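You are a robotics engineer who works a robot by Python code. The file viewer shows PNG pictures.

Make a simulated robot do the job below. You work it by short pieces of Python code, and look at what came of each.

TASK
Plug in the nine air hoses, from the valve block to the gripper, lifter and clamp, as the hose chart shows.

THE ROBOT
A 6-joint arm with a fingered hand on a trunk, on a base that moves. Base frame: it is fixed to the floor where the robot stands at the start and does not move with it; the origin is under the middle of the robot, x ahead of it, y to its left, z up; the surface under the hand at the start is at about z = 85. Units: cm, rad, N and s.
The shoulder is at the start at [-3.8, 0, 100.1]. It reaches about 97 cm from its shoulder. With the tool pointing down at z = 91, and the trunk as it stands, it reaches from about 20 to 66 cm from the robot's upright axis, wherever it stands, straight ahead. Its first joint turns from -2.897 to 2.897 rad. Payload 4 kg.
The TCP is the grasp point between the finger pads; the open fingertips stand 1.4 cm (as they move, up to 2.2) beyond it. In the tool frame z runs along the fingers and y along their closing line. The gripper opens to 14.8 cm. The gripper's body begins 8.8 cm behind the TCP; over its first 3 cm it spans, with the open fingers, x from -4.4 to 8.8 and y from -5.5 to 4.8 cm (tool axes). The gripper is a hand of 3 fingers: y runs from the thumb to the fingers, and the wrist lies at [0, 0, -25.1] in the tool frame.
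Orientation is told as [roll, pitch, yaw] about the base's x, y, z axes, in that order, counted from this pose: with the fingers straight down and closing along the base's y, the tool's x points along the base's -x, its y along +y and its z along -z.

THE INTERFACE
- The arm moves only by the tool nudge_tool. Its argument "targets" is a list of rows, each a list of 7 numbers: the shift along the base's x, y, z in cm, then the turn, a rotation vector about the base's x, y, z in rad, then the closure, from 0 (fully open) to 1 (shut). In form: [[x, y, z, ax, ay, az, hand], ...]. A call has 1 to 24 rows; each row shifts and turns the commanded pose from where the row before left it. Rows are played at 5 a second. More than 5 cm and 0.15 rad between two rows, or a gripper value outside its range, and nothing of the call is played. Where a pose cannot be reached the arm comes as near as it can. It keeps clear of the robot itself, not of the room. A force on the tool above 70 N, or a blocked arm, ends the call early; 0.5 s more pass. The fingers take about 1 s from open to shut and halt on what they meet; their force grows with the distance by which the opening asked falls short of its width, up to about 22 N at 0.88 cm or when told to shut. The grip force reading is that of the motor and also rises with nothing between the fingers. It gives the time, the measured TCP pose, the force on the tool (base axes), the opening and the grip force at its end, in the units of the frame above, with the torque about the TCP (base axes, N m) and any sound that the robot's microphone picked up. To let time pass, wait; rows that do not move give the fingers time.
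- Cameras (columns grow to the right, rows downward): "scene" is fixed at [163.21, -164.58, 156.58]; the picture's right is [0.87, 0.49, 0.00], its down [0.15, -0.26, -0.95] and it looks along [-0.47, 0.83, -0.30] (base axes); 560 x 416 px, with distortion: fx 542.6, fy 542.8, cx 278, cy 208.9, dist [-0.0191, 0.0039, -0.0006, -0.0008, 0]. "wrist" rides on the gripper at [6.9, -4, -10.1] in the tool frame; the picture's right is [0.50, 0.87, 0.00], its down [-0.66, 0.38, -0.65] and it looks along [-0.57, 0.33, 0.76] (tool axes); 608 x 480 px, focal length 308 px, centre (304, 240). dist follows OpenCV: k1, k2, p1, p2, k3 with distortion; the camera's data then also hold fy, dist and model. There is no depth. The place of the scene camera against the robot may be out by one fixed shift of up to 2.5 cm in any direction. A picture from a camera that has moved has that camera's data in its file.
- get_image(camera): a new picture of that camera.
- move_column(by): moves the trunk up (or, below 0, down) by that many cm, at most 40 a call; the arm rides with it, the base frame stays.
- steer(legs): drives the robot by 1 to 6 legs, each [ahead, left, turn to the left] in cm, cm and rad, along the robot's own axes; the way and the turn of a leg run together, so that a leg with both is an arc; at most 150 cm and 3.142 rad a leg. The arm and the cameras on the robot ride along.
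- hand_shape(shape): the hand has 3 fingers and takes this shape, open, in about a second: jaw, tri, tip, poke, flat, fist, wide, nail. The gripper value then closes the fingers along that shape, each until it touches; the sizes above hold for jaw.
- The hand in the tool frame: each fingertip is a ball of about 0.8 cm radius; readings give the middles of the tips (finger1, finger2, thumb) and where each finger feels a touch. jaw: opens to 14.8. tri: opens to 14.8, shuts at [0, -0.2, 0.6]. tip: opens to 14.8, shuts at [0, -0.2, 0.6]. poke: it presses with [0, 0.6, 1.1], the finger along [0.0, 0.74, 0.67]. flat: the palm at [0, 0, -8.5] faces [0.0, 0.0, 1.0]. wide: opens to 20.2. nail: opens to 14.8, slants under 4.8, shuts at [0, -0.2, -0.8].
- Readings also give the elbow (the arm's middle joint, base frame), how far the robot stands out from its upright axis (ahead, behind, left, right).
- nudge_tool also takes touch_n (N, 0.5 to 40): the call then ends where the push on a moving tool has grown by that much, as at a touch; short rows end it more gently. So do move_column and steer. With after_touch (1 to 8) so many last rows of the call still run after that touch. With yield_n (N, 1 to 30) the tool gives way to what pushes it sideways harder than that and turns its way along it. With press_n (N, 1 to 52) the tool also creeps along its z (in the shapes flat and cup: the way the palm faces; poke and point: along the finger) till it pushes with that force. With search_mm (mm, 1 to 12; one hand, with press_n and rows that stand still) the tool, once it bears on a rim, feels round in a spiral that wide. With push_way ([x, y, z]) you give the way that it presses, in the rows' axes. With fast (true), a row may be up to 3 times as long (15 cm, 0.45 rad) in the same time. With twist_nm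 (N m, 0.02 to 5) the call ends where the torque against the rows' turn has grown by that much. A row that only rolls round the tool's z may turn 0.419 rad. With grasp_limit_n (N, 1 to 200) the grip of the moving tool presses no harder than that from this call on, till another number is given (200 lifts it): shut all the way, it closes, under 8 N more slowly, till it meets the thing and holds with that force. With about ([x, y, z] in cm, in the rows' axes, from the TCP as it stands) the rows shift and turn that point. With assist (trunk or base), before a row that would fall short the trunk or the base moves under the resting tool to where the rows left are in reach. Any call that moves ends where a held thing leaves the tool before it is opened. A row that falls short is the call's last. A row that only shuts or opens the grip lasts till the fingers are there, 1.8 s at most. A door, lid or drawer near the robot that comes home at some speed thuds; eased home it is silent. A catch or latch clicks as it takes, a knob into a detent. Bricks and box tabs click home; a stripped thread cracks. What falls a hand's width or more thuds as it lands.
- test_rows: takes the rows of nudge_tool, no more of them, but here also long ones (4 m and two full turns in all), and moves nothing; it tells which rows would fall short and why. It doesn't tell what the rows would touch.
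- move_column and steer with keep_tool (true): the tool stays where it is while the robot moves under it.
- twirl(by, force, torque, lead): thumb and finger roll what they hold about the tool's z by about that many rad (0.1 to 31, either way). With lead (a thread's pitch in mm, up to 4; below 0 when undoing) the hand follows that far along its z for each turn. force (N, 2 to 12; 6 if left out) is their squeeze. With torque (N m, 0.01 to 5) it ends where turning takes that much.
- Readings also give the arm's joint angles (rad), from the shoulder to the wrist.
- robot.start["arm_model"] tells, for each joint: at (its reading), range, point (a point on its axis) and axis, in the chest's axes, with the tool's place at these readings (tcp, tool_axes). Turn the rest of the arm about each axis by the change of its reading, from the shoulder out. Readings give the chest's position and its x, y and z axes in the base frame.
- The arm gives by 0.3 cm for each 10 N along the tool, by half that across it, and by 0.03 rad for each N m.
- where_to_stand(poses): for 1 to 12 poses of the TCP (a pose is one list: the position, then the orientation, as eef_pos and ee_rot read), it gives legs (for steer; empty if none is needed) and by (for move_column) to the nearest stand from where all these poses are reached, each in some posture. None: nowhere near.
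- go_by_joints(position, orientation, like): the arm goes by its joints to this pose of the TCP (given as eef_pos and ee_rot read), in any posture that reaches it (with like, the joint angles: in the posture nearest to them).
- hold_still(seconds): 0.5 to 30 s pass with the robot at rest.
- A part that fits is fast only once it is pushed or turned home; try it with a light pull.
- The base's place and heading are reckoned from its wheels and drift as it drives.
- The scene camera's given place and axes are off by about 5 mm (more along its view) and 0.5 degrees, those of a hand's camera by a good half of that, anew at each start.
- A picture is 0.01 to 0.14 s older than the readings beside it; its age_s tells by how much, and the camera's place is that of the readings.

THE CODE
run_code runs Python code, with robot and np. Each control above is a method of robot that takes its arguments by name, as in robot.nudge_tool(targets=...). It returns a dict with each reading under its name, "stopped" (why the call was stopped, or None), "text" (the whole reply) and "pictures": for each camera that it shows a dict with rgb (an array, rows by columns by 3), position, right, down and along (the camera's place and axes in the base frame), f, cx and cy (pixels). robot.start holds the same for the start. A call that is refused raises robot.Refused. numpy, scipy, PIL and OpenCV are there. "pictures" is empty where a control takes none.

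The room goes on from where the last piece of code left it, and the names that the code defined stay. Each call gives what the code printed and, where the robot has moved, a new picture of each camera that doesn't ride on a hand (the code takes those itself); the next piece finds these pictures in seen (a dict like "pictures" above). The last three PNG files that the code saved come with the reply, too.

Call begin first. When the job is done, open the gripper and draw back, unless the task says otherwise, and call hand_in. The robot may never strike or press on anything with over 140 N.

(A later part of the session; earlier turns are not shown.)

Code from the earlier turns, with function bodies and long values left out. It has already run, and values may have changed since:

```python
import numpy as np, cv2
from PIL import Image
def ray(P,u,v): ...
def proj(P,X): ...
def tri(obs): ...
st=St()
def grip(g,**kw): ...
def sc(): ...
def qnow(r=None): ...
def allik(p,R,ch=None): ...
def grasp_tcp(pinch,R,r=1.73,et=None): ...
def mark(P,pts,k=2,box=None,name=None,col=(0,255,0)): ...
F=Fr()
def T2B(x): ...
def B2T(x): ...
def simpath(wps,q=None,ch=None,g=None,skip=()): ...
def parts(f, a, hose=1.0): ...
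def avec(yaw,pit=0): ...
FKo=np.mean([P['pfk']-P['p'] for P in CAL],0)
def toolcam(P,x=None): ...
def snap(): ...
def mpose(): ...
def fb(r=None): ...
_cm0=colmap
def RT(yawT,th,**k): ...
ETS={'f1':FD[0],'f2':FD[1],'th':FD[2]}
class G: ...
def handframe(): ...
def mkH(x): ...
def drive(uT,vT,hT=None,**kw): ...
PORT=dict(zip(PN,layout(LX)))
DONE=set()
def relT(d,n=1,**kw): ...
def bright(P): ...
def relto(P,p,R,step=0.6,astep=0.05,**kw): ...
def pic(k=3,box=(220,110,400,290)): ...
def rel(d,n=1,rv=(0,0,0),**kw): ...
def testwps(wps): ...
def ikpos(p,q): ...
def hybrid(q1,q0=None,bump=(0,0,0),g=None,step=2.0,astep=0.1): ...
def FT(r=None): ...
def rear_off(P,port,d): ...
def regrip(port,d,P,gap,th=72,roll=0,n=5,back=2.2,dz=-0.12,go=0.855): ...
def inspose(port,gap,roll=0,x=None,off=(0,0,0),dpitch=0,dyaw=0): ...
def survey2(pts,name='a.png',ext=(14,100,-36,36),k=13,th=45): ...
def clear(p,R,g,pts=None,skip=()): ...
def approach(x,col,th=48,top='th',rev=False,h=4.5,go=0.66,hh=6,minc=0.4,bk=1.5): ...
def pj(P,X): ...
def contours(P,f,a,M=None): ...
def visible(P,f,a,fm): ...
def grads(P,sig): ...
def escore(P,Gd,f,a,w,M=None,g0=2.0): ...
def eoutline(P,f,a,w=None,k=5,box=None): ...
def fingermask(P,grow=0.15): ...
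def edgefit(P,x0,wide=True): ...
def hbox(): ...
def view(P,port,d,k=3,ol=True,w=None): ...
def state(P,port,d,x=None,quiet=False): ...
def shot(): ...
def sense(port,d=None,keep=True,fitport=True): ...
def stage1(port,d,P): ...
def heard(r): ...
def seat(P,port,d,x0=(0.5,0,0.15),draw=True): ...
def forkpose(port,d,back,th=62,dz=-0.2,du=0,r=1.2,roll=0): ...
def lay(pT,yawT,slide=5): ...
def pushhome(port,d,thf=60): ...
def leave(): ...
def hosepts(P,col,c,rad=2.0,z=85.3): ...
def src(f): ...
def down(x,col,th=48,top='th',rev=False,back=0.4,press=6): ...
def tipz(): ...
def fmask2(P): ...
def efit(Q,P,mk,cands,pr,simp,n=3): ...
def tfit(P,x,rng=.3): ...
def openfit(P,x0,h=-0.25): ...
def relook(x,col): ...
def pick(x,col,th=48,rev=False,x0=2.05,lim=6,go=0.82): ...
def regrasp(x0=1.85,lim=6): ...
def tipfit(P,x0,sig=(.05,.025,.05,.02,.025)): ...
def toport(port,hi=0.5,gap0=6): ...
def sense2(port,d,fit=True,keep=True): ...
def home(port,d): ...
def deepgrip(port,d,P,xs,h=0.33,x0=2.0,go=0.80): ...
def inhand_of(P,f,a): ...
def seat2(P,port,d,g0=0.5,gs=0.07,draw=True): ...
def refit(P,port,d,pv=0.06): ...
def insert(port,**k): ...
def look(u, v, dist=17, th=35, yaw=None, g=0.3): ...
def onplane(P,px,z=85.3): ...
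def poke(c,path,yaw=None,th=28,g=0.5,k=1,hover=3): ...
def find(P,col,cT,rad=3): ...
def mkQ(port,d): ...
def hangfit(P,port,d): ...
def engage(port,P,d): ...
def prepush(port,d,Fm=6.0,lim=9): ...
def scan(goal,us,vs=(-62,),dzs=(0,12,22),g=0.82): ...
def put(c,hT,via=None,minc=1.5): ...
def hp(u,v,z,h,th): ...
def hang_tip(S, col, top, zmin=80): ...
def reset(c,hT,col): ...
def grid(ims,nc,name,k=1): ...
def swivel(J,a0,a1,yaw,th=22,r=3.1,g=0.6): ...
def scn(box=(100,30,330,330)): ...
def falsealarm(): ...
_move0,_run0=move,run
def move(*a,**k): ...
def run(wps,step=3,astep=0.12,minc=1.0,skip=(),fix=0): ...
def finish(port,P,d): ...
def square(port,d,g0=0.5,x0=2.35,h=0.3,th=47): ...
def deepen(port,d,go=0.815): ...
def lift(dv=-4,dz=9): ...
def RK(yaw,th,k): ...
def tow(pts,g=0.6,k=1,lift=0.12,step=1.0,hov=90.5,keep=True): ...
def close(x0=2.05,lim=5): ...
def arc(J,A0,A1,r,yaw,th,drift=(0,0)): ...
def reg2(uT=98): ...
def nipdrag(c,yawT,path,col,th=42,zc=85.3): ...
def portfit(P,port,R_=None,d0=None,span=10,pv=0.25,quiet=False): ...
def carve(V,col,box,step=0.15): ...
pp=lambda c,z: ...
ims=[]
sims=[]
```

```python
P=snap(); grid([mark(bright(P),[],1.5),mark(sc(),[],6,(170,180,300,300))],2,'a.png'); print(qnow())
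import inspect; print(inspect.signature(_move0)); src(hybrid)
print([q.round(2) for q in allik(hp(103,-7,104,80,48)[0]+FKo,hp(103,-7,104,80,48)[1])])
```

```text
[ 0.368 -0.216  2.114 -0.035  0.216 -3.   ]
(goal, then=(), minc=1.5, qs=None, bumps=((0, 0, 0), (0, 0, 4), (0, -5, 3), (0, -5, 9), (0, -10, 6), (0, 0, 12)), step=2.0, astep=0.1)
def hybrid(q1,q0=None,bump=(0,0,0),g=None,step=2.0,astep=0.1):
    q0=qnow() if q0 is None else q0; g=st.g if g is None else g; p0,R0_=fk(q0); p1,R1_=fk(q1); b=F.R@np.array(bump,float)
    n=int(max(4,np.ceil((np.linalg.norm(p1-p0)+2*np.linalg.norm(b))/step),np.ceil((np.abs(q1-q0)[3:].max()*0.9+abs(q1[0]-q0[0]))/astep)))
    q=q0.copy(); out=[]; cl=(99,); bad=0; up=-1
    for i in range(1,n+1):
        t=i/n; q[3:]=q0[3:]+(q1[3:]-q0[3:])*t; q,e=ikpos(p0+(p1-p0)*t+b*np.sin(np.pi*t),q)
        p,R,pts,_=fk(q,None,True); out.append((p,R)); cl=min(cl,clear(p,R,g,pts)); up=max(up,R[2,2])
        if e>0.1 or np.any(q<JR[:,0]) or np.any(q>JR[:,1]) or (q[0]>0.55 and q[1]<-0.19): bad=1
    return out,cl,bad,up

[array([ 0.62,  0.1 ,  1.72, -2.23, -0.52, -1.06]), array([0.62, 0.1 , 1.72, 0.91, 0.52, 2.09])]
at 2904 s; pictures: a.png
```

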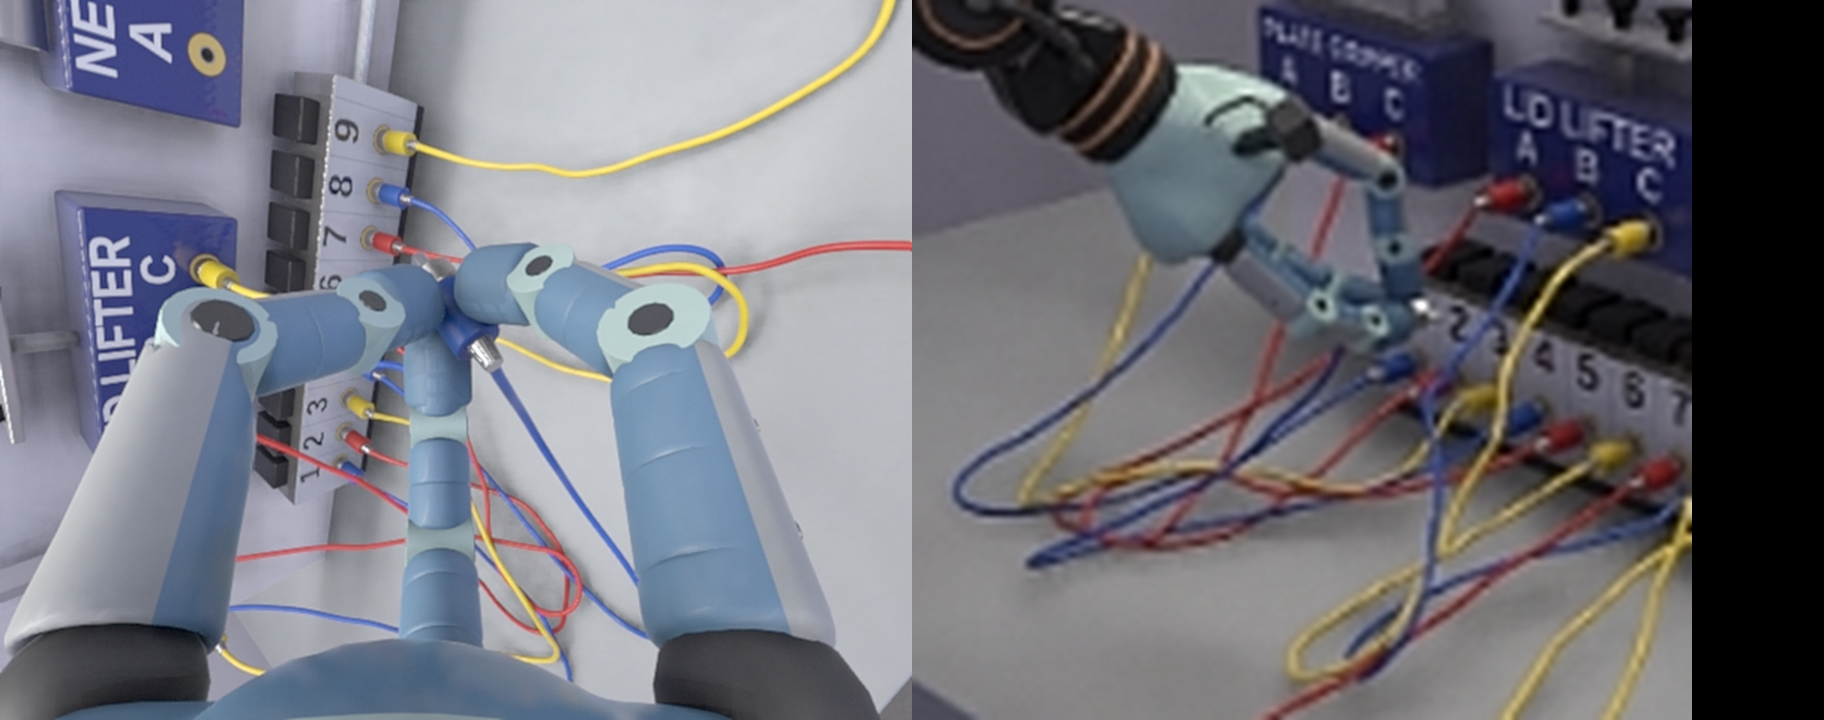

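```python
ims=[]; sims=[]
try:
    w=hp(102,-3,104.5,82,48); qs=[q for q in allik(w[0]+FKo,w[1]) if q[3]<0]
    move(w,qs=qs,step=1.5); fb(); shot(); sims.append(mark(sc(),[],4,(170,180,380,330)))
    r=relT([2.5,2,1],4); fb(); shot()
    P,d=toport('cA',hi=0.8); sims.append(mark(sc(),[],4,(170,180,380,330)))
finally: grid(ims,4,'a.png'); grid(sims,2,'b.png'); Image.fromarray(mark(bright(snap()),[],1.5)).save('c.png')
```

```text
move [ 0.57  0.17  1.59 -2.32 -0.53 -0.95] (6.69, 'tip2', 'cB') (0, 0, 0) cost 6.2 up -0.51
r [1.386 1.306 0.86 ] z [0.51 0.49 0.36] w 1.35 gf 7.0 F [-0.1, -0.3, -0.5] touch [[0.71, 0.42, 0.64], [-0.73, 0.51, 0.58], [-0.03, -0.3, 0.74]] [] None
   inhand [ 2.157 -0.025  0.091 -0.023 -0.095] 90
r [1.386 1.306 0.86 ] z [0.51 0.49 0.36] w 1.35 gf 6.9 F [-1.1, -0.3, 0.0] touch [[0.78, 0.6, 0.62], [-0.72, 0.6, 0.59], [0.08, -0.31, 0.66]] [] None
   inhand [ 2.17  -0.016  0.028 -0.006 -0.099] 87
move [ 0.59  0.22  1.65 -1.9  -0.57 -1.46] (4.73, 'tip0', 'cB') (0, 0, 0) cost 1.4 up -0.59
r [1.386 1.306 0.86 ] z [0.51 0.49 0.36] w 1.4 gf 6.8 F [-0.8, 0.0, 0.0] touch [[0.7, 0.52, 0.66], [-0.7, 0.52, 0.62], [-0.04, -0.29, 0.67]] [] None
   inhand [ 2.163 -0.047  0.102  0.005 -0.103] 97
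   port cA d [ 0.056 -0.184  0.098] R 0.95 {'cA': 36} rms 0.015
   gap 2.39 tip -0.13 0.04 rear -0.11 0.15 yaw 0.3 pitch -1.9 | d [ 0.06 -0.18  0.1 ] x [ 2.17 -0.05  0.05  0.   -0.14] s 73 F [-0.6  0.5 -0.3]
at 2913 s; pictures: scene, a.png, b.png, c.png
```

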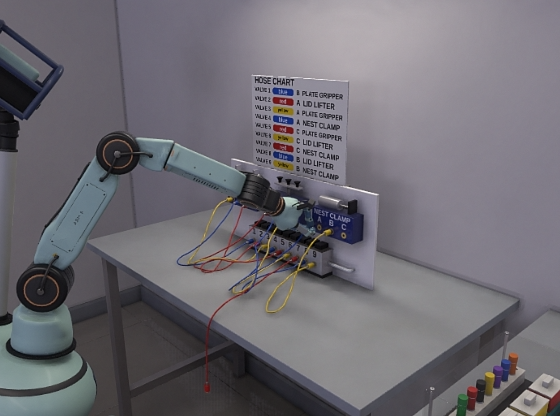

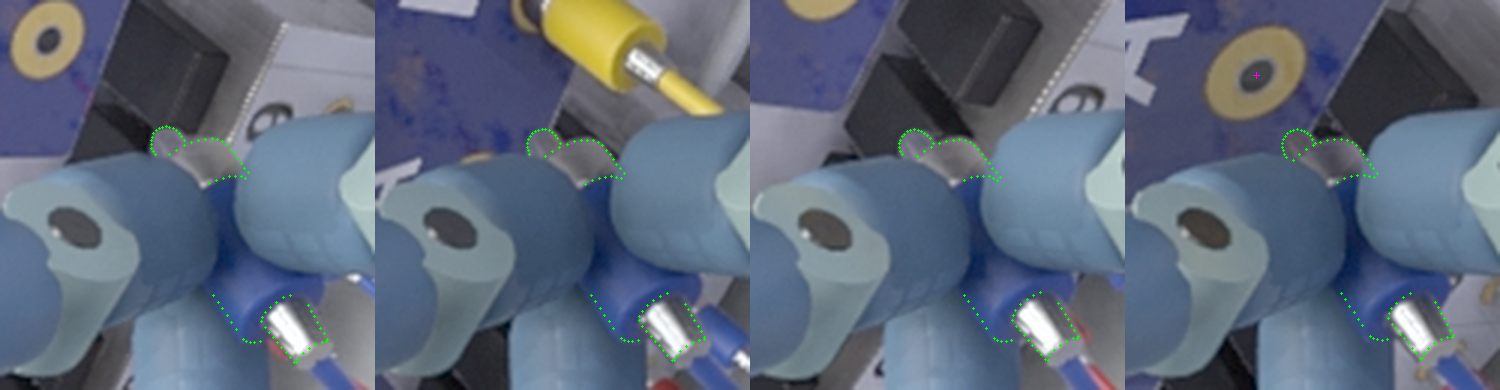

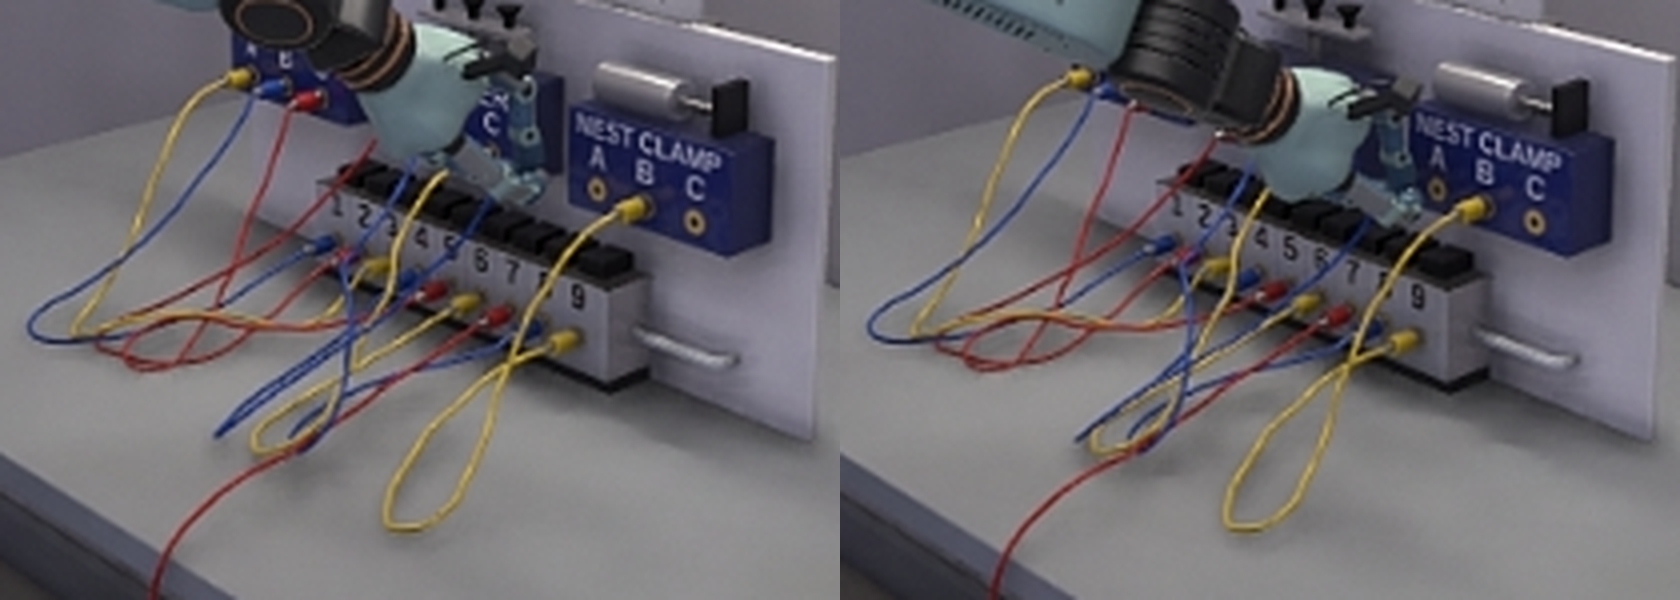

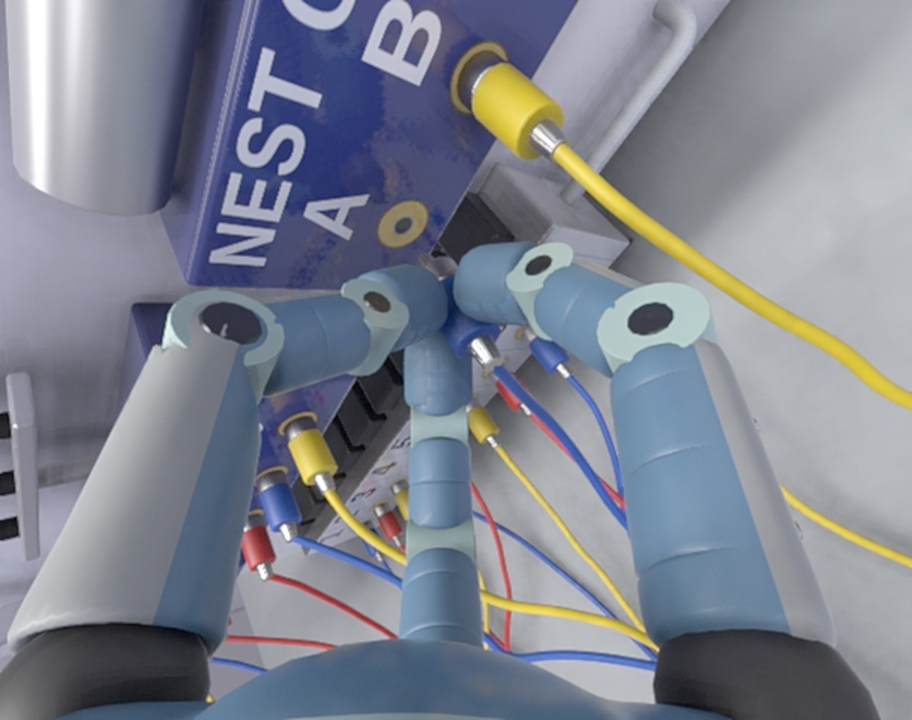

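```python
ims=[]
P=snap()
for x0 in (G.x.copy(),np.array([2.16,-0.03,0.1,0.0,-0.09]),np.array([2.1,-0.03,0.15,0.02,-0.07])):
    xx,s,w=tipfit(P,x0,(.1,.03,.1,.03,.03)); print(xx,s); ims.append(eoutline(toolcam(P),*mkH(xx),w,5,(270,160,350,260)))
ims.append(mark(bright(P),[],5,(270,160,350,260)))
grid(ims,4,'a.png')
```

```text
[ 2.17  -0.055  0.046  0.005 -0.142] 73.52085579850834
[ 2.18  -0.035  0.015 -0.005 -0.128] 70.66159665665519
[ 2.17  -0.045  0.035 -0.001 -0.132] 66.35054565174448
at 2913 s; pictures: a.png
```

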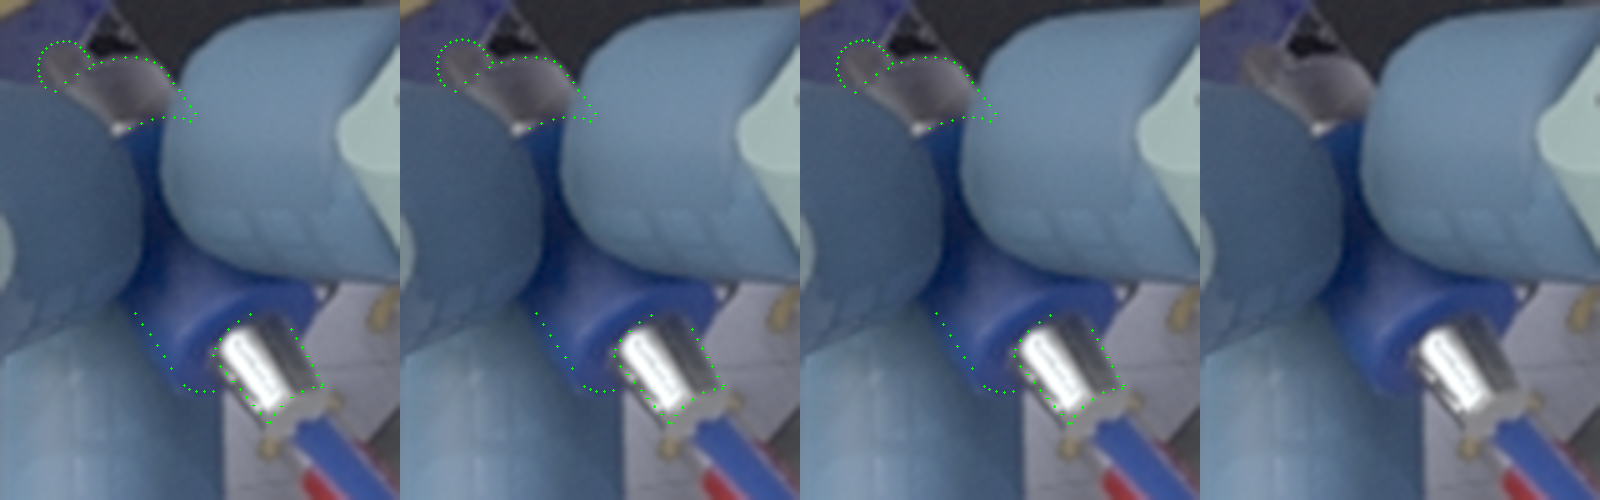

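```python
ims=[]; G.x=np.array([2.17,-0.045,0.04,0.0,-0.14])
try:
    P,d=engage('cA',P,d); G.d=d
    Fp=prepush('cA',d,Fm=6.5,lim=8); fb()
finally: grid(ims,4,'a.png')
```

```text
gap 1.99 tip 0.14 0.00 rear 0.11 -0.05 yaw -0.7 pitch 1.0 | d [ 0.08 -0.17  0.09] x [ 2.16 -0.04  0.05 -0.01 -0.12] s 65 F [ 0.2  0.6 -0.1]
   gap 1.31 tip 0.02 -0.05 rear 0.01 -0.04 yaw -0.1 pitch -0.1 | d [ 0.19 -0.2   0.13] x [ 2.16 -0.04  0.05 -0.01 -0.12] s 65 F [-0.2 -0.1  0.5]
   gap 0.65 tip -0.04 -0.06 rear -0.05 -0.05 yaw -0.2 pitch -0.1 | d [ 0.16 -0.21  0.16] x [ 2.16 -0.04  0.05 -0.01 -0.12] s 65 F [ 0.1 -0.6 -0.1]
   gap 0.60 tip -0.05 -0.03 rear -0.06 -0.02 yaw -0.2 pitch -0.1 | d [ 0.17 -0.22  0.18] x [ 2.16 -0.04  0.05 -0.01 -0.12] s 65 F [-0.3 -2.6 -0.2]
   prepush [[-0.1, -3.4, -0.2], [0.1, -5.3, 0.1], [-0.2, -5.5, 0.6], [-0.3, -7.1, 0.6]]
   gap 0.46 tip -0.09 0.28 rear -0.11 0.06 yaw -0.3 pitch 4.1 | d [ 0.17 -0.22  0.18] x [ 2.05 -0.04  0.13 -0.02 -0.05] s 68 F [-0.3 -7.1  0.6]
r [1.302 1.306 0.653] z [0.52 0.49 0.2 ] w 1.36 gf 7.6 F [-2.4, -6.5, 1.2] touch [[0.72, 0.61, 0.56], [-0.7, 0.59, 0.62], [0.05, -0.24, 0.63]] [] None
at 2923 s; pictures: scene, a.png
```

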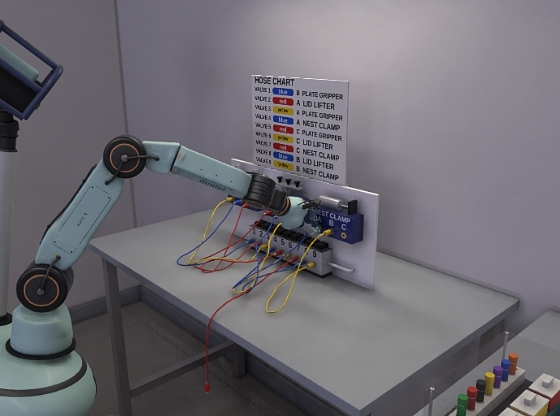

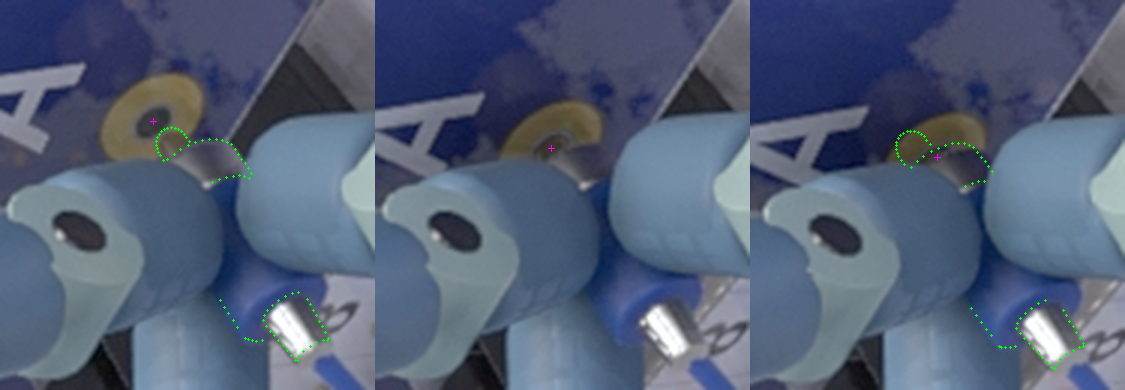

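```python
ims=[]
try:
    st.g=0.815; rel([0,0,0],2); pic(3,hbox()); relT([0,-(2.4-G.x[0])-0.025*Fp-0.05,0],2); rel([0,0,0],1); pic(3,hbox())
    d=square('cA',d); G.d=d
finally: grid(ims,4,'a.png')
```

```text
seat cA: gap 0.61 yaw 1.8 pitch -1.4 off -0.04 -0.01 score 127/110 inhand [ 2.21 -0.11  0.03  0.02 -0.16]
   seat cA: gap 0.54 yaw 1.3 pitch 0.4 off -0.05 0.00 score 115/97 inhand [2.3  0.01 0.42 0.02 0.01]
r [1.431 1.424 1.461] z [0.51 0.55 0.46] w 1.75 gf 7.9 F [0.6, 1.7, 1.3] touch [[0.75, 0.59, 0.37], [-0.76, 0.47, 0.42], [-0.03, -0.94, 0.86]] [] None
   gap 0.50 tip -0.03 0.07 rear 0.01 -0.01 yaw 0.8 pitch 1.5 | d [ 0.14 -0.22  0.18] x [2.28 0.   0.41 0.01 0.03] s 82 F [0.1 1.5 0.3]
at 2929 s; pictures: scene, a.png
```

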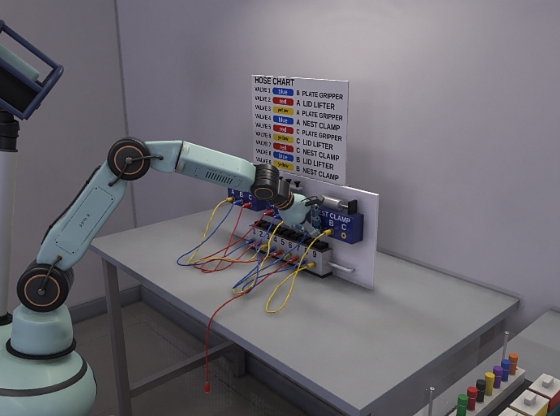

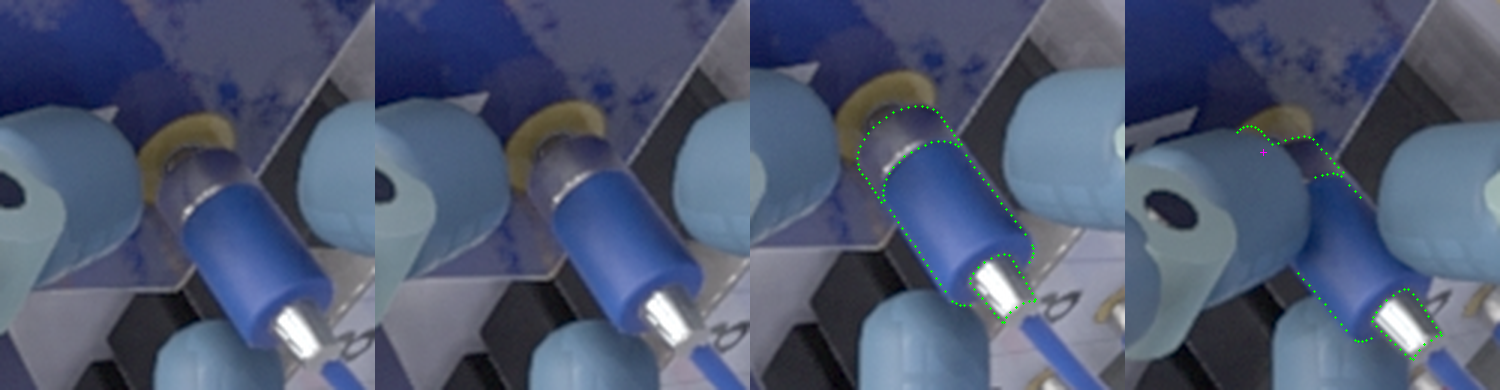

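```python
ims=[]
try:
    d=home('cA',d); print(sorted(DONE)); G.dA=d
finally: grid(ims,4,'a.png')
```

```text
push [[-1, -1, 4], [-1, -4, 2], [0, -8, 2], [1, -10, 1], [-1, -12, 1], [0, -15, 1], [1, -19, 2], [-2, -18, 0], [0, -19, 2], ['heard: snap']] [-0.11  1.16  0.42] None
   pull [-2.2, -0.6, 2.1, 5.3]
   seat cA: gap 0.06 yaw 1.1 pitch -1.6 off -0.06 0.02 score 114/93
['cA', 'cB', 'gA', 'gB', 'gC', 'lA', 'lB', 'lC', 'v1', 'v2', 'v3', 'v4', 'v5', 'v6', 'v7', 'v8', 'v9']
at 2945 s; pictures: scene, a.png
```

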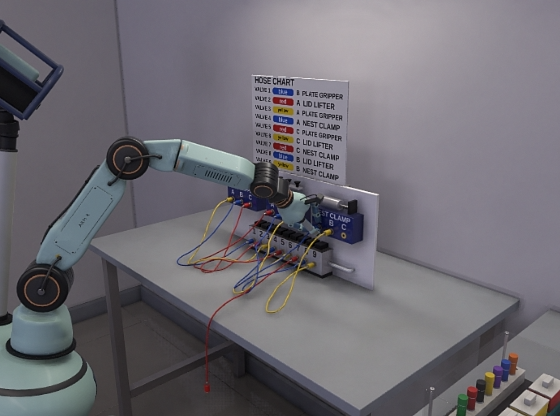

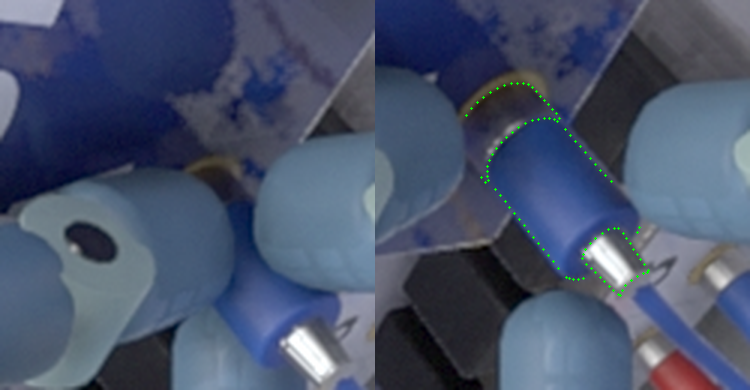

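```python
ims=[]
leave(); relT([0,-7,3],3)
S=sc(); Image.fromarray(mark(S,[T2B(PORT[k]) for k in ('cA','cB','cC','lC','v9')],4,(170,190,380,416))).save('a.png')
def Rhang(hT,th=47):
    a=np.array([0,0,-1.]); n=-(F.R@avec(np.radians(hT)))
    R0=RT(0,th,top='th'); a0=F.R@np.array([1.,0,0]); n0=np.array([0,0,1.])
    M=np.c_[a,np.cross(n,a),n]@np.c_[a0,np.cross(n0,a0),n0].T
    return M@R0
for hT in (30,50,70):
    R=Rhang(hT); g=(grasp_tcp(T2B([99.5,-33.3,62]),R,1.5,ETS['th']),R); print(hT,(F.R.T@R[:,2]).round(2))
    scan(g,[74.7,68],[-61.3,-70,-78],[0])
print(proj(S,T2B(PORT['cC'])))
```

```text
30 [ 0.59  0.34 -0.73]
74.7 -61.3 0 [([0.34, 0.83, 2.51, 0.48, -1.04, 0.35], 0.06, (30.77, 'arm', 'lB')), ([0.34, 0.83, 2.51, -2.66, 1.04, -2.79], 0.06, (30.76, 'arm', 'lB'))]
74.7 -70 0 [([0.26, 0.78, 2.29, 0.66, -0.81, 0.18], 0.28, (38.57, 'arm', 'lB')), ([0.26, 0.78, 2.29, -2.48, 0.81, -2.96], 0.04, (38.57, 'arm', 'lB'))]
74.7 -78 0 [([0.21, 0.8, 2.05, 0.89, -0.66, -0.06], 0.51, (38.86, 'kn0', 'v8'))]
68 -61.3 0 [([0.55, 0.82, 2.43, 0.31, -0.97, 0.28], 0.14, (33.59, 'arm', 'lB')), ([0.55, 0.82, 2.43, -2.83, 0.97, -2.86], 0.03, (33.58, 'arm', 'lB'))]
68 -70 0 [([0.43, 0.8, 2.22, 0.51, -0.76, 0.15], 0.35, (38.86, 'kn0', 'v8')), ([0.43, 0.8, 2.22, -2.63, 0.76, -2.99], 0.01, (38.86, 'kn0', 'v8'))]
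68 -78 0 [([0.36, 0.82, 1.99, 0.75, -0.6, -0.06], 0.58, (38.86, 'kn0', 'v8'))]
50 [ 0.44  0.52 -0.73]
74.7 -61.3 0 [([0.56, 0.88, 2.56, 0.02, -1.22, 0.18], 0.0, (32.62, 'arm', 'lC'))]
74.7 -70 0 [([0.42, 0.8, 2.37, 0.16, -0.95, 0.17], 0.19, (40.09, 'kn0', 'v8'))]
74.7 -78 0 [([0.34, 0.79, 2.16, 0.3, -0.74, 0.1], 0.4, (40.09, 'kn0', 'v8'))]
68 -61.3 0 [([0.76, 0.86, 2.45, -0.15, -1.08, 0.14], 0.11, (36.66, 'arm', 'lC'))]
68 -70 0 [([0.59, 0.81, 2.27, -0.01, -0.86, 0.17], 0.29, (40.09, 'kn0', 'v8'))]
68 -78 0 [([0.49, 0.82, 2.07, 0.13, -0.67, 0.13], 0.49, (40.09, 'kn0', 'v8'))]
70 [ 0.23  0.64 -0.73]
74.7 -61.3 0 [([0.8, 0.89, 2.53, -0.44, -1.2, -0.06], 0.04, (37.2, 'arm', 'cA'))]
74.7 -70 0 [([0.61, 0.82, 2.37, -0.31, -0.99, 0.07], 0.2, (41.55, 'kn0', 'v8'))]
74.7 -78 0 [([0.49, 0.81, 2.18, -0.23, -0.79, 0.13], 0.39, (41.55, 'kn0', 'v8'))]
68 -61.3 0 [([0.95, 0.88, 2.38, -0.62, -1.04, 0.0], 0.18, (41.14, 'arm', 'lC'))]
68 -70 0 [([0.76, 0.84, 2.24, -0.49, -0.89, 0.13], 0.33, (41.55, 'kn0', 'v8'))]
68 -78 0 [([0.63, 0.84, 2.06, -0.43, -0.72, 0.21], 0.51, (41.55, 'kn0', 'v8')), ([0.63, 0.84, 2.06, 2.71, 0.72, -2.93], 0.07, (41.55, 'kn0', 'v8'))]
[[334.548 224.143]]
at 2948 s; pictures: scene, a.png
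```

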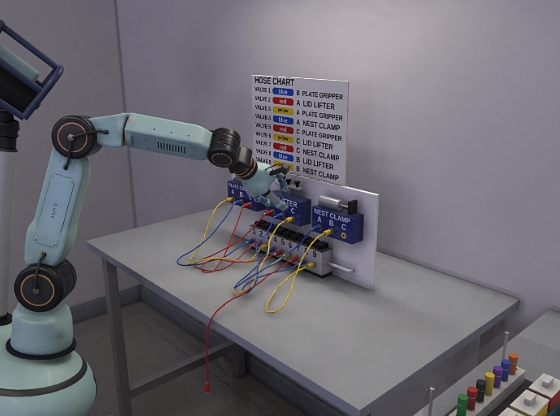

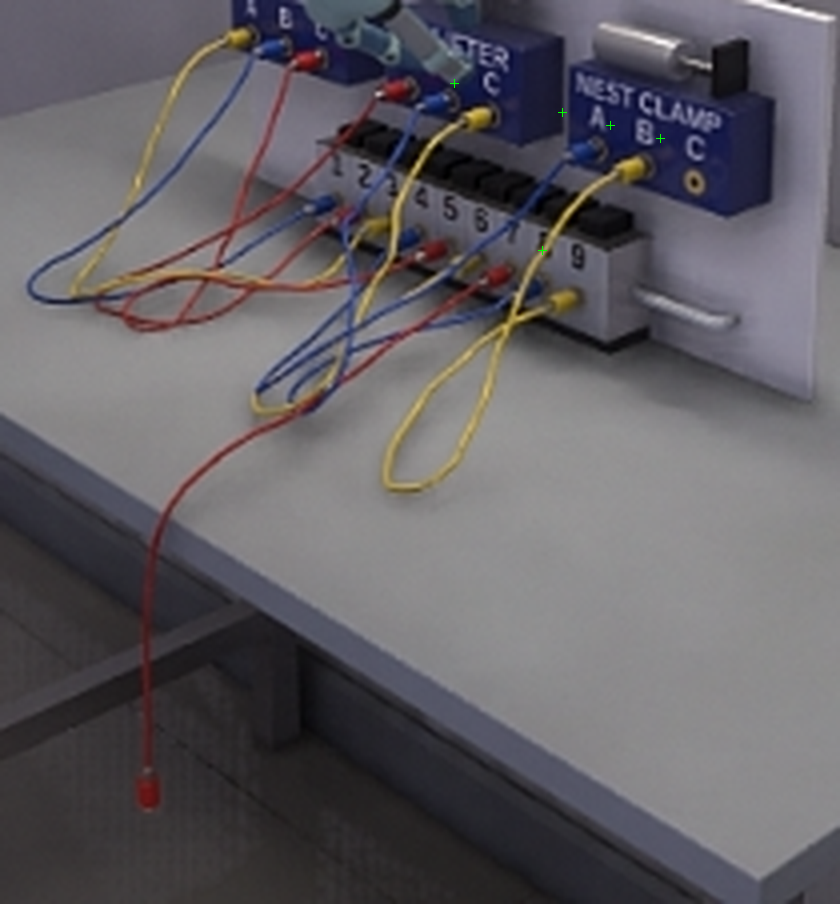

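```python
dr=ray(S,207-8.5,388-11); o=B2T(np.array(S['position'])); dT=dr@F.R
for v in (-33,-34,-35): print(o+dT*(v-o[1])/dT[1])
relT([0,-8,0],4)
drive(74.7,-78,90)
Rg=Rhang(40); Pc=np.array([99.8,-33.8,62.5]); pg=grasp_tcp(T2B(Pc),Rg,1.5,ETS['th'])
for b in (0,6,12):
    g=(pg-b*Rg[:,2],Rg); print(b,B2T(g[0]),clear(*g,0.6),[q.round(2) for q in allik(g[0]+FKo,g[1])])
```

```text
[ 89.652 -33.     57.399]
[ 90.892 -34.     58.493]
[ 92.131 -35.     59.588]
robot at T [ 74.47  -77.674] 90.2 [47.3, 31.7, 35.7, 34.9] None
0 [ 99.066 -34.416  62.427] (7.08, 'fl2', 'table') [array([ 0.28,  0.78,  2.14,  0.56, -0.7 ,  0.05])]
6 [ 95.932 -37.046  66.815] (5.87, 'base0', 'table') [array([ 0.22,  0.63,  2.3 ,  0.62, -0.71,  0.05])]
12 [ 92.797 -39.676  71.204] (4.25, 'kn0', 'table') [array([ 0.15,  0.48,  2.43,  0.72, -0.71,  0.01])]
at 2951 s; pictures: scene
```

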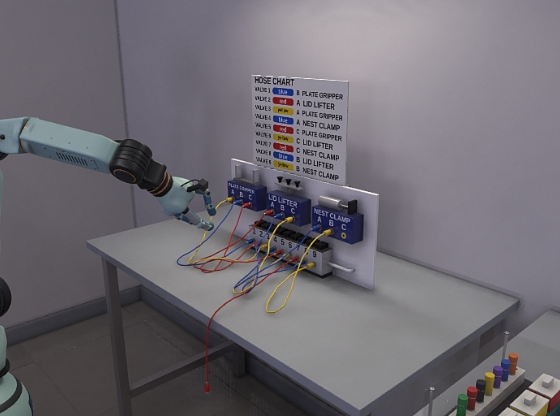

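```python
ims=[]
grip(0.5)
g1=(T2B([88,-42,100]),Rhang(40)); g2=(T2B([88,-45,78]),Rhang(40))
move(g1,then=[g2],step=3,astep=0.13,minc=3)
print(qnow(), simpath([g2]), testwps([g2]))
P1=snap(); Image.fromarray(mark(bright(P1),[T2B([99.5,-32,85]),T2B([99.5,-33,62])],1.5)).save('a.png')
```

```text
Traceback (most recent call last):
  File "code293", line 5, in <module>
    move(g1,then=[g2],step=3,astep=0.13,minc=3)
    ~~~~^^^^^^^^^^^^^^^^^^^^^^^^^^^^^^^^^^^^^^^
  File "code185", line 7, in move
    try: return _move0(*a,**k)
                ~~~~~~^^^^^^^^
  File "code72", line 39, in move
    assert opts,'no move'
           ^^^^
AssertionError: no move
at 2952 s; pictures: scene
```

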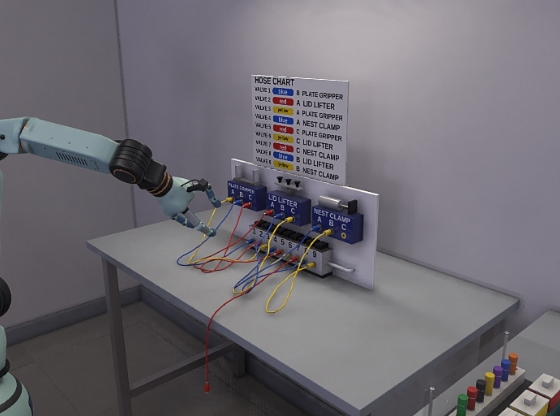

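```python
print(qnow(),B2T(mpose()[0]))
for c in [(98,-36,102),(102,-40,98),(104,-43,92),(104,-43,85),(102,-43,78),(98,-42,72),(95,-41,70)]:
    for hT in (25,40):
        g=(T2B(c),Rhang(hT)); print(c,hT,clear(*g,0.5),[q.round(2) for q in allik(g[0]+FKo,g[1])])
```

```text
[ 0.852 -0.124  1.787 -2.192 -0.916 -1.241] [100.24  -33.472 113.147]
(98, -36, 102) 25 (13.49, 'tip2', 'table') [array([ 0.23, -0.11,  2.  ,  2.3 , -0.74, -1.67]), array([ 0.23, -0.11,  2.  , -0.84,  0.74,  1.48])]
(98, -36, 102) 40 (13.72, 'tip2', 'table') [array([ 0.33, -0.18,  2.09,  2.43, -0.48, -2.02]), array([ 0.34, -0.18,  2.09, -0.71,  0.48,  1.12])]
(102, -40, 98) 25 (12.09, 'tip2', 'table') [array([ 0.38, -0.12,  2.15,  2.21, -0.55, -1.62]), array([ 0.38, -0.12,  2.15, -0.93,  0.55,  1.52])]
(102, -40, 98) 40 (12.53, 'tip2', 'table') [array([ 0.5 , -0.17,  2.23, -0.74,  0.28,  1.07]), array([ 0.5 , -0.17,  2.23,  2.4 , -0.28, -2.07])]
(104, -43, 92) 25 (9.34, 'tip0', 'table') [array([ 0.46, -0.06,  2.29,  1.85, -0.39, -1.28]), array([ 0.46, -0.06,  2.29, -1.29,  0.39,  1.86])]
(104, -43, 92) 40 (9.39, 'tip0', 'table') [array([ 0.59, -0.09,  2.36,  1.45, -0.12, -1.15]), array([ 0.59, -0.09,  2.36, -1.69,  0.12,  1.99])]
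(104, -43, 85) 25 (5.4, 'tip0', 'table') [array([ 0.44,  0.11,  2.35,  1.33, -0.4 , -0.69]), array([ 0.44,  0.11,  2.35, -1.82,  0.4 ,  2.45])]
(104, -43, 85) 40 (5.49, 'tip0', 'table') [array([ 0.56,  0.08,  2.42,  0.51, -0.28, -0.18]), array([ 0.56,  0.08,  2.42, -2.63,  0.28,  2.96])]
(102, -43, 78) 25 (4.86, 'kn0', 'table') [array([ 0.36,  0.29,  2.39,  1.01, -0.53, -0.27]), array([ 0.36,  0.29,  2.39, -2.13,  0.53,  2.87])]
(102, -43, 78) 40 (5.39, 'j0', 'table') [array([ 0.48,  0.27,  2.47,  0.41, -0.52,  0.  ])]
(98, -42, 72) 25 (4.7, 'kn0', 'table') [array([ 0.23,  0.47,  2.38,  0.97, -0.66, -0.08])]
(98, -42, 72) 40 (5.44, 'kn0', 'table') [array([ 0.33,  0.46,  2.47,  0.5 , -0.7 ,  0.07])]
(95, -41, 70) 25 (5.3, 'kn0', 'table') [array([ 0.14,  0.53,  2.35,  1.04, -0.7 , -0.05])]
(95, -41, 70) 40 (5.85, 'kn0', 'table') [array([ 0.23,  0.52,  2.45,  0.59, -0.74,  0.08])]
at 2952 s; pictures: none, as the robot has not moved
```

```python
g1=(T2B([99,-40,102]),Rhang(25)); g2=(T2B([102,-45,88]),Rhang(22)); g3=(T2B([99,-44,76]),Rhang(25))
qs=[q for q in allik(g1[0]+FKo,g1[1]) if q[3]>0]
move(g1,then=[g2,g3],qs=qs,step=3,astep=0.13,minc=3)
print(qnow(), simpath([g2,g3]), testwps([g2,g3]))
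P1=snap(); Image.fromarray(mark(bright(P1),[T2B([99.5,-32,85]),T2B([99.5,-33,62])],1.5)).save('a.png')
```

```text
Traceback (most recent call last):
  File "code295", line 4, in <module>
    move(g1,then=[g2,g3],qs=qs,step=3,astep=0.13,minc=3)
    ~~~~^^^^^^^^^^^^^^^^^^^^^^^^^^^^^^^^^^^^^^^^^^^^^^^^
  File "code185", line 7, in move
    try: return _move0(*a,**k)
                ~~~~~~^^^^^^^^
  File "code72", line 39, in move
    assert opts,'no move'
           ^^^^
AssertionError: no move
at 2952 s; pictures: none, as the robot has not moved
```

```python
print(qs)
for q in allik(g1[0]+FKo,g1[1]):
    ps,cl,bad,up=hybrid(q,step=3,astep=0.13); print(q.round(2),cl,bad,up)
    print(simpath([g2,g3],q=q))
```

```text
[array([ 0.294, -0.198,  2.108,  2.306, -0.682, -1.704])]
[ 0.29 -0.2   2.11  2.31 -0.68 -1.7 ] (15.37, 'tip2', 'table') 1 -0.09531970229360709
{'q': array([ 0.28,  0.33,  2.45,  0.99, -0.61, -0.15]), 'maxstep': 0.1, 'margin': 0.12, 'err': 0.0, 'min5': 0.45, 'cl': (5.86, 'kn0', 'table')}
[ 0.29 -0.2   2.11 -0.84  0.68  1.44] (15.37, 'tip2', 'table') 1 -0.5096028730591273
{'q': array([ 0.28,  0.33,  2.45, -2.16,  0.61,  2.99]), 'maxstep': 0.1, 'margin': 0.01, 'err': 0.0, 'min5': 0.45, 'cl': (5.86, 'kn0', 'table')}
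at 2952 s; pictures: none, as the robot has not moved
```

```python
run([(T2B([99,-31,104]),mpose()[1])])
g1=(T2B([100,-37,100]),Rhang(25))
qs=[q for q in allik(g1[0]+FKo,g1[1]) if q[3]>0]
move(g1,then=[g2,g3],qs=qs,step=3,astep=0.13,minc=3)
print(qnow(), simpath([g2,g3]), testwps([g2,g3]))
P1=snap(); Image.fromarray(mark(bright(P1),[T2B([99.5,-32,85]),T2B([99.5,-33,62])],1.5)).save('a.png')
```

```text
move [ 0.29 -0.1   2.05  2.26 -0.65 -1.65] (12.15, 'tip2', 'table') (0, 0, 0) cost 6.4 up -0.26
[ 0.293 -0.094  2.054  2.26  -0.648 -1.644] {'q': array([ 0.28,  0.33,  2.45,  0.99, -0.61, -0.15]), 'maxstep': 0.1, 'margin': 0.12, 'err': 0.0, 'min5': 0.45, 'cl': (5.86, 'kn0', 'table')} every row is in reach
fingertips at the last pose, as now bent (base frame): [[79.8, -61.2, 77.1], [81.6, -68.8, 77.2], [75.9, -66.1, 72.6]]
at 2961 s; pictures: scene, a.png
```

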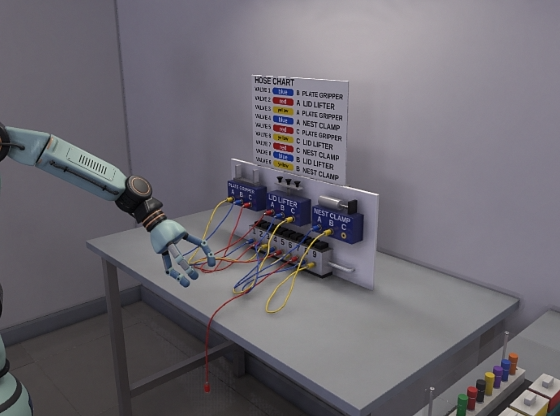

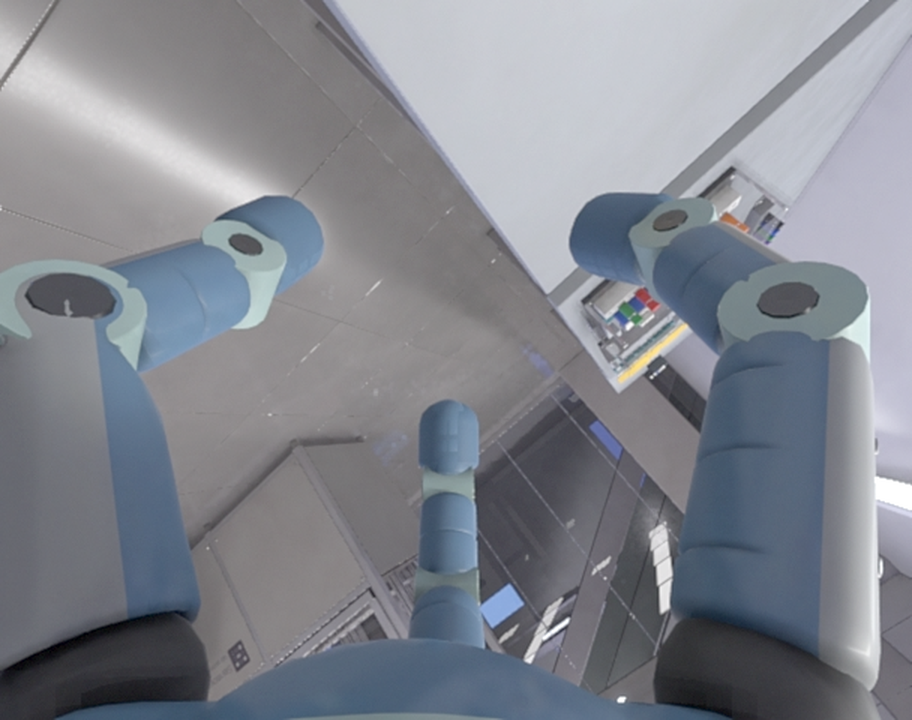

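```python
ims=[]
g4=(T2B([94,-43,69]),Rhang(28))
print(simpath([g2,g3,g4]),testwps([g2,g3,g4]))
run([g2,g3],step=2,minc=3); fb(); Pa=snap(); ims.append(mark(bright(Pa),[T2B([99.5,-33,62])],1.4))
run([g4],step=2,minc=3); fb(); Pb=snap(); ims.append(mark(bright(Pb),[T2B([99.5,-33,62])],1.4)); print(qnow())
grid(ims,2,'a.png')
```

```text
{'q': array([ 0.13,  0.55,  2.42,  0.91, -0.75,  0.07]), 'maxstep': 0.1, 'margin': 0.12, 'err': 0.0, 'min5': 0.45, 'cl': (5.7, 'kn0', 'table')} every row is in reach
fingertips at the last pose, as now bent (base frame): [[74.9, -59.1, 70.1], [77.1, -66.6, 70.2], [71.3, -64.3, 65.6]]
r [4.458 4.503 4.551] z [0.51 0.55 0.59] w 7.31 gf 0.1 F [0.7, -0.1, 0.6] touch None [] None
r [4.458 4.503 4.551] z [0.51 0.55 0.59] w 7.31 gf 0.0 F [0.7, 0.5, -0.1] touch None [] None
[ 0.129  0.55   2.429  0.901 -0.756  0.075]
at 2967 s; pictures: scene, a.png
```

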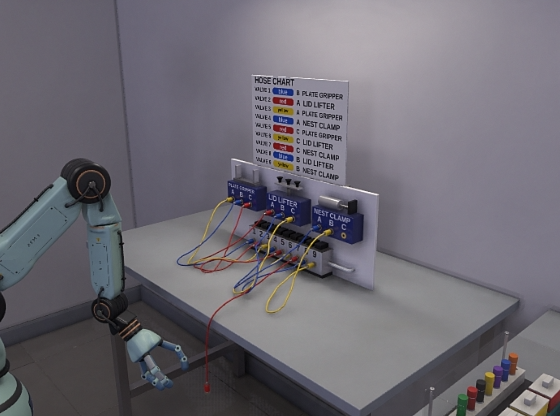

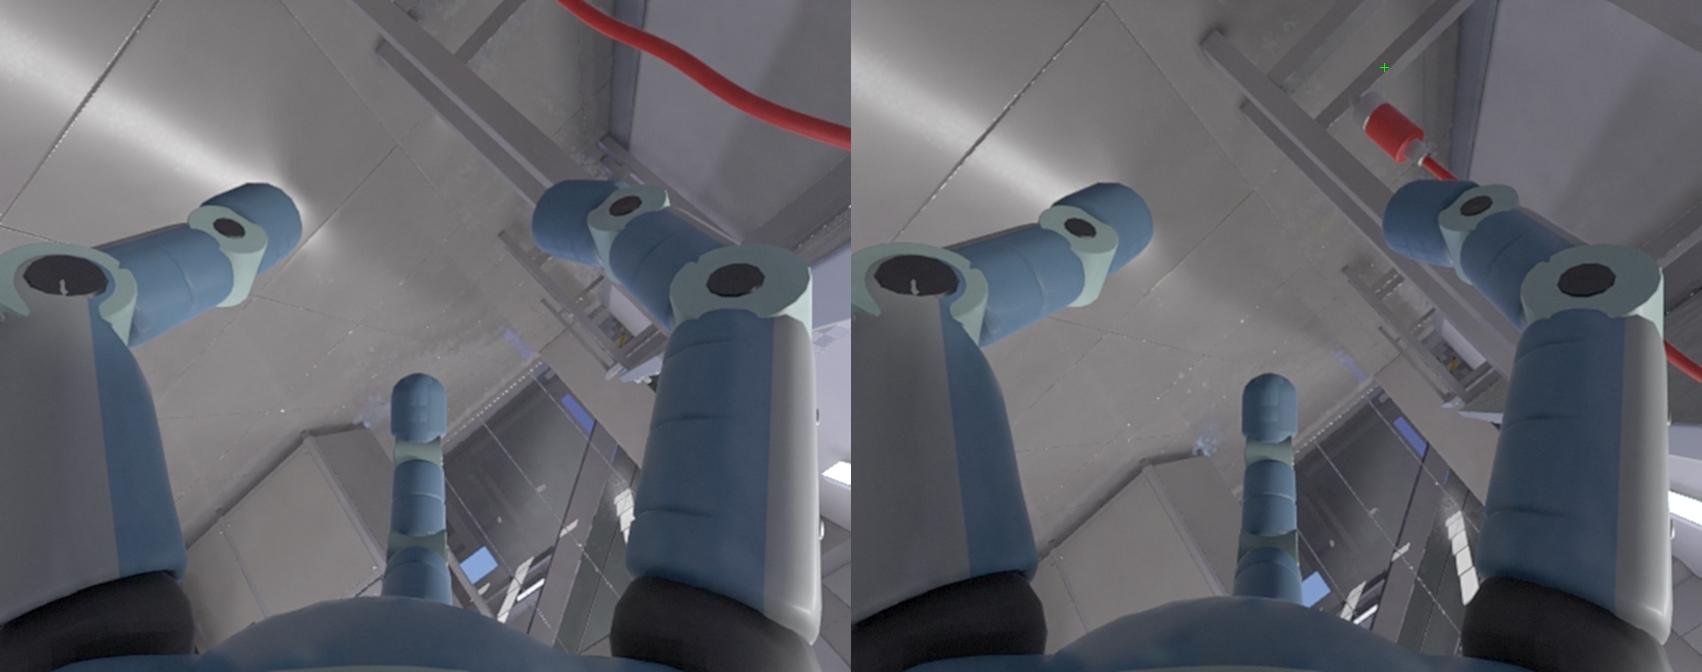

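```python
ims=[]
g5=(T2B([93.5,-40.5,65]),Rhang(35)); run([g5],step=1.5,minc=3); rel([0,0,0],2); Pc_=snap()
def redc(P):
    m=(_cm0(P['rgb'],'r')>0.5).astype(np.uint8); m=cv2.morphologyEx(m,cv2.MORPH_OPEN,cv2.getStructuringElement(cv2.MORPH_ELLIPSE,(13,13)))
    n,l,s,c=cv2.connectedComponentsWithStats(m); i=1+s[1:,4].argmax(); return c[i],s[i,4]
obs=[(P_,)+tuple(redc(P_)[0]) for P_ in (Pb,Pc_)]; print([redc(P_) for P_ in (Pb,Pc_)])
X,e=tri(obs); print(B2T(X),e)
grid([mark(bright(P_),[X],1.4) for P_ in (Pb,Pc_)],2,'a.png')
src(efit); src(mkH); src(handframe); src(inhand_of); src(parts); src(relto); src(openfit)
```

```text
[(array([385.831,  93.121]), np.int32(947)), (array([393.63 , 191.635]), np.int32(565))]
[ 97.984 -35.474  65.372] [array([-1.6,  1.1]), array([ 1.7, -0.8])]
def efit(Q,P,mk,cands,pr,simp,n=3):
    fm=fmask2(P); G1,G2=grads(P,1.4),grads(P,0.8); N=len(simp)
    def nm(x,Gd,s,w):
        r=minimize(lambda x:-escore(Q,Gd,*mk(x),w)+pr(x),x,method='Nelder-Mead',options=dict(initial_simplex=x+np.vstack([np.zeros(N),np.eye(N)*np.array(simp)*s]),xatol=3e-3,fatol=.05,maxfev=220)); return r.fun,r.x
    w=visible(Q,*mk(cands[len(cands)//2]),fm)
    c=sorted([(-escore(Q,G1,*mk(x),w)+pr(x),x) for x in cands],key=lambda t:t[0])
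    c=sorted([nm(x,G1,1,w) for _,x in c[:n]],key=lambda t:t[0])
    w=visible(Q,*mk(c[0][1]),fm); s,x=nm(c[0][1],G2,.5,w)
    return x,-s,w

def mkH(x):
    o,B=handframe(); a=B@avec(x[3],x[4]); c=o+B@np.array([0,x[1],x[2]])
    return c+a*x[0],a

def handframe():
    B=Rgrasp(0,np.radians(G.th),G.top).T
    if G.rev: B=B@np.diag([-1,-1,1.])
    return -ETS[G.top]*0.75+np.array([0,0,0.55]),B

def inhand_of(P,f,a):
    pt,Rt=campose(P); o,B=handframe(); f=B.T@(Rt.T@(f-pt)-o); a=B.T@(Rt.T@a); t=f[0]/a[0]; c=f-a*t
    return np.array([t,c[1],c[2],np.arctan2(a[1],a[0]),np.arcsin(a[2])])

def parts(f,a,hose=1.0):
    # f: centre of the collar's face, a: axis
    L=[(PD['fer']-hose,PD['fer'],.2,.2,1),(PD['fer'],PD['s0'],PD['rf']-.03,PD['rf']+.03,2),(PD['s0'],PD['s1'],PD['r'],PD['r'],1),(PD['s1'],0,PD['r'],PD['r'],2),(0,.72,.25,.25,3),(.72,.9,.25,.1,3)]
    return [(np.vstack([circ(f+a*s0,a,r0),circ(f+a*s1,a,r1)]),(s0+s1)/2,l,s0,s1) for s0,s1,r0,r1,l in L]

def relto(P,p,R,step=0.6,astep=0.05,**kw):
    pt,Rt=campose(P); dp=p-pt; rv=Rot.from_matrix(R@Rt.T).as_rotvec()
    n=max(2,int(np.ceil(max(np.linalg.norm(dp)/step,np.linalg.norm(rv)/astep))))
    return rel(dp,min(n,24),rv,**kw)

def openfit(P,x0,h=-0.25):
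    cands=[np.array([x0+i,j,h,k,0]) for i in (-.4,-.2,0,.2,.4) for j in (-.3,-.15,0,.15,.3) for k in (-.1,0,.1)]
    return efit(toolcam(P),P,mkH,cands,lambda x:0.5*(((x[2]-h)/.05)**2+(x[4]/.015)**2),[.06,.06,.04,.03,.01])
at 2968 s; pictures: scene, a.png
```

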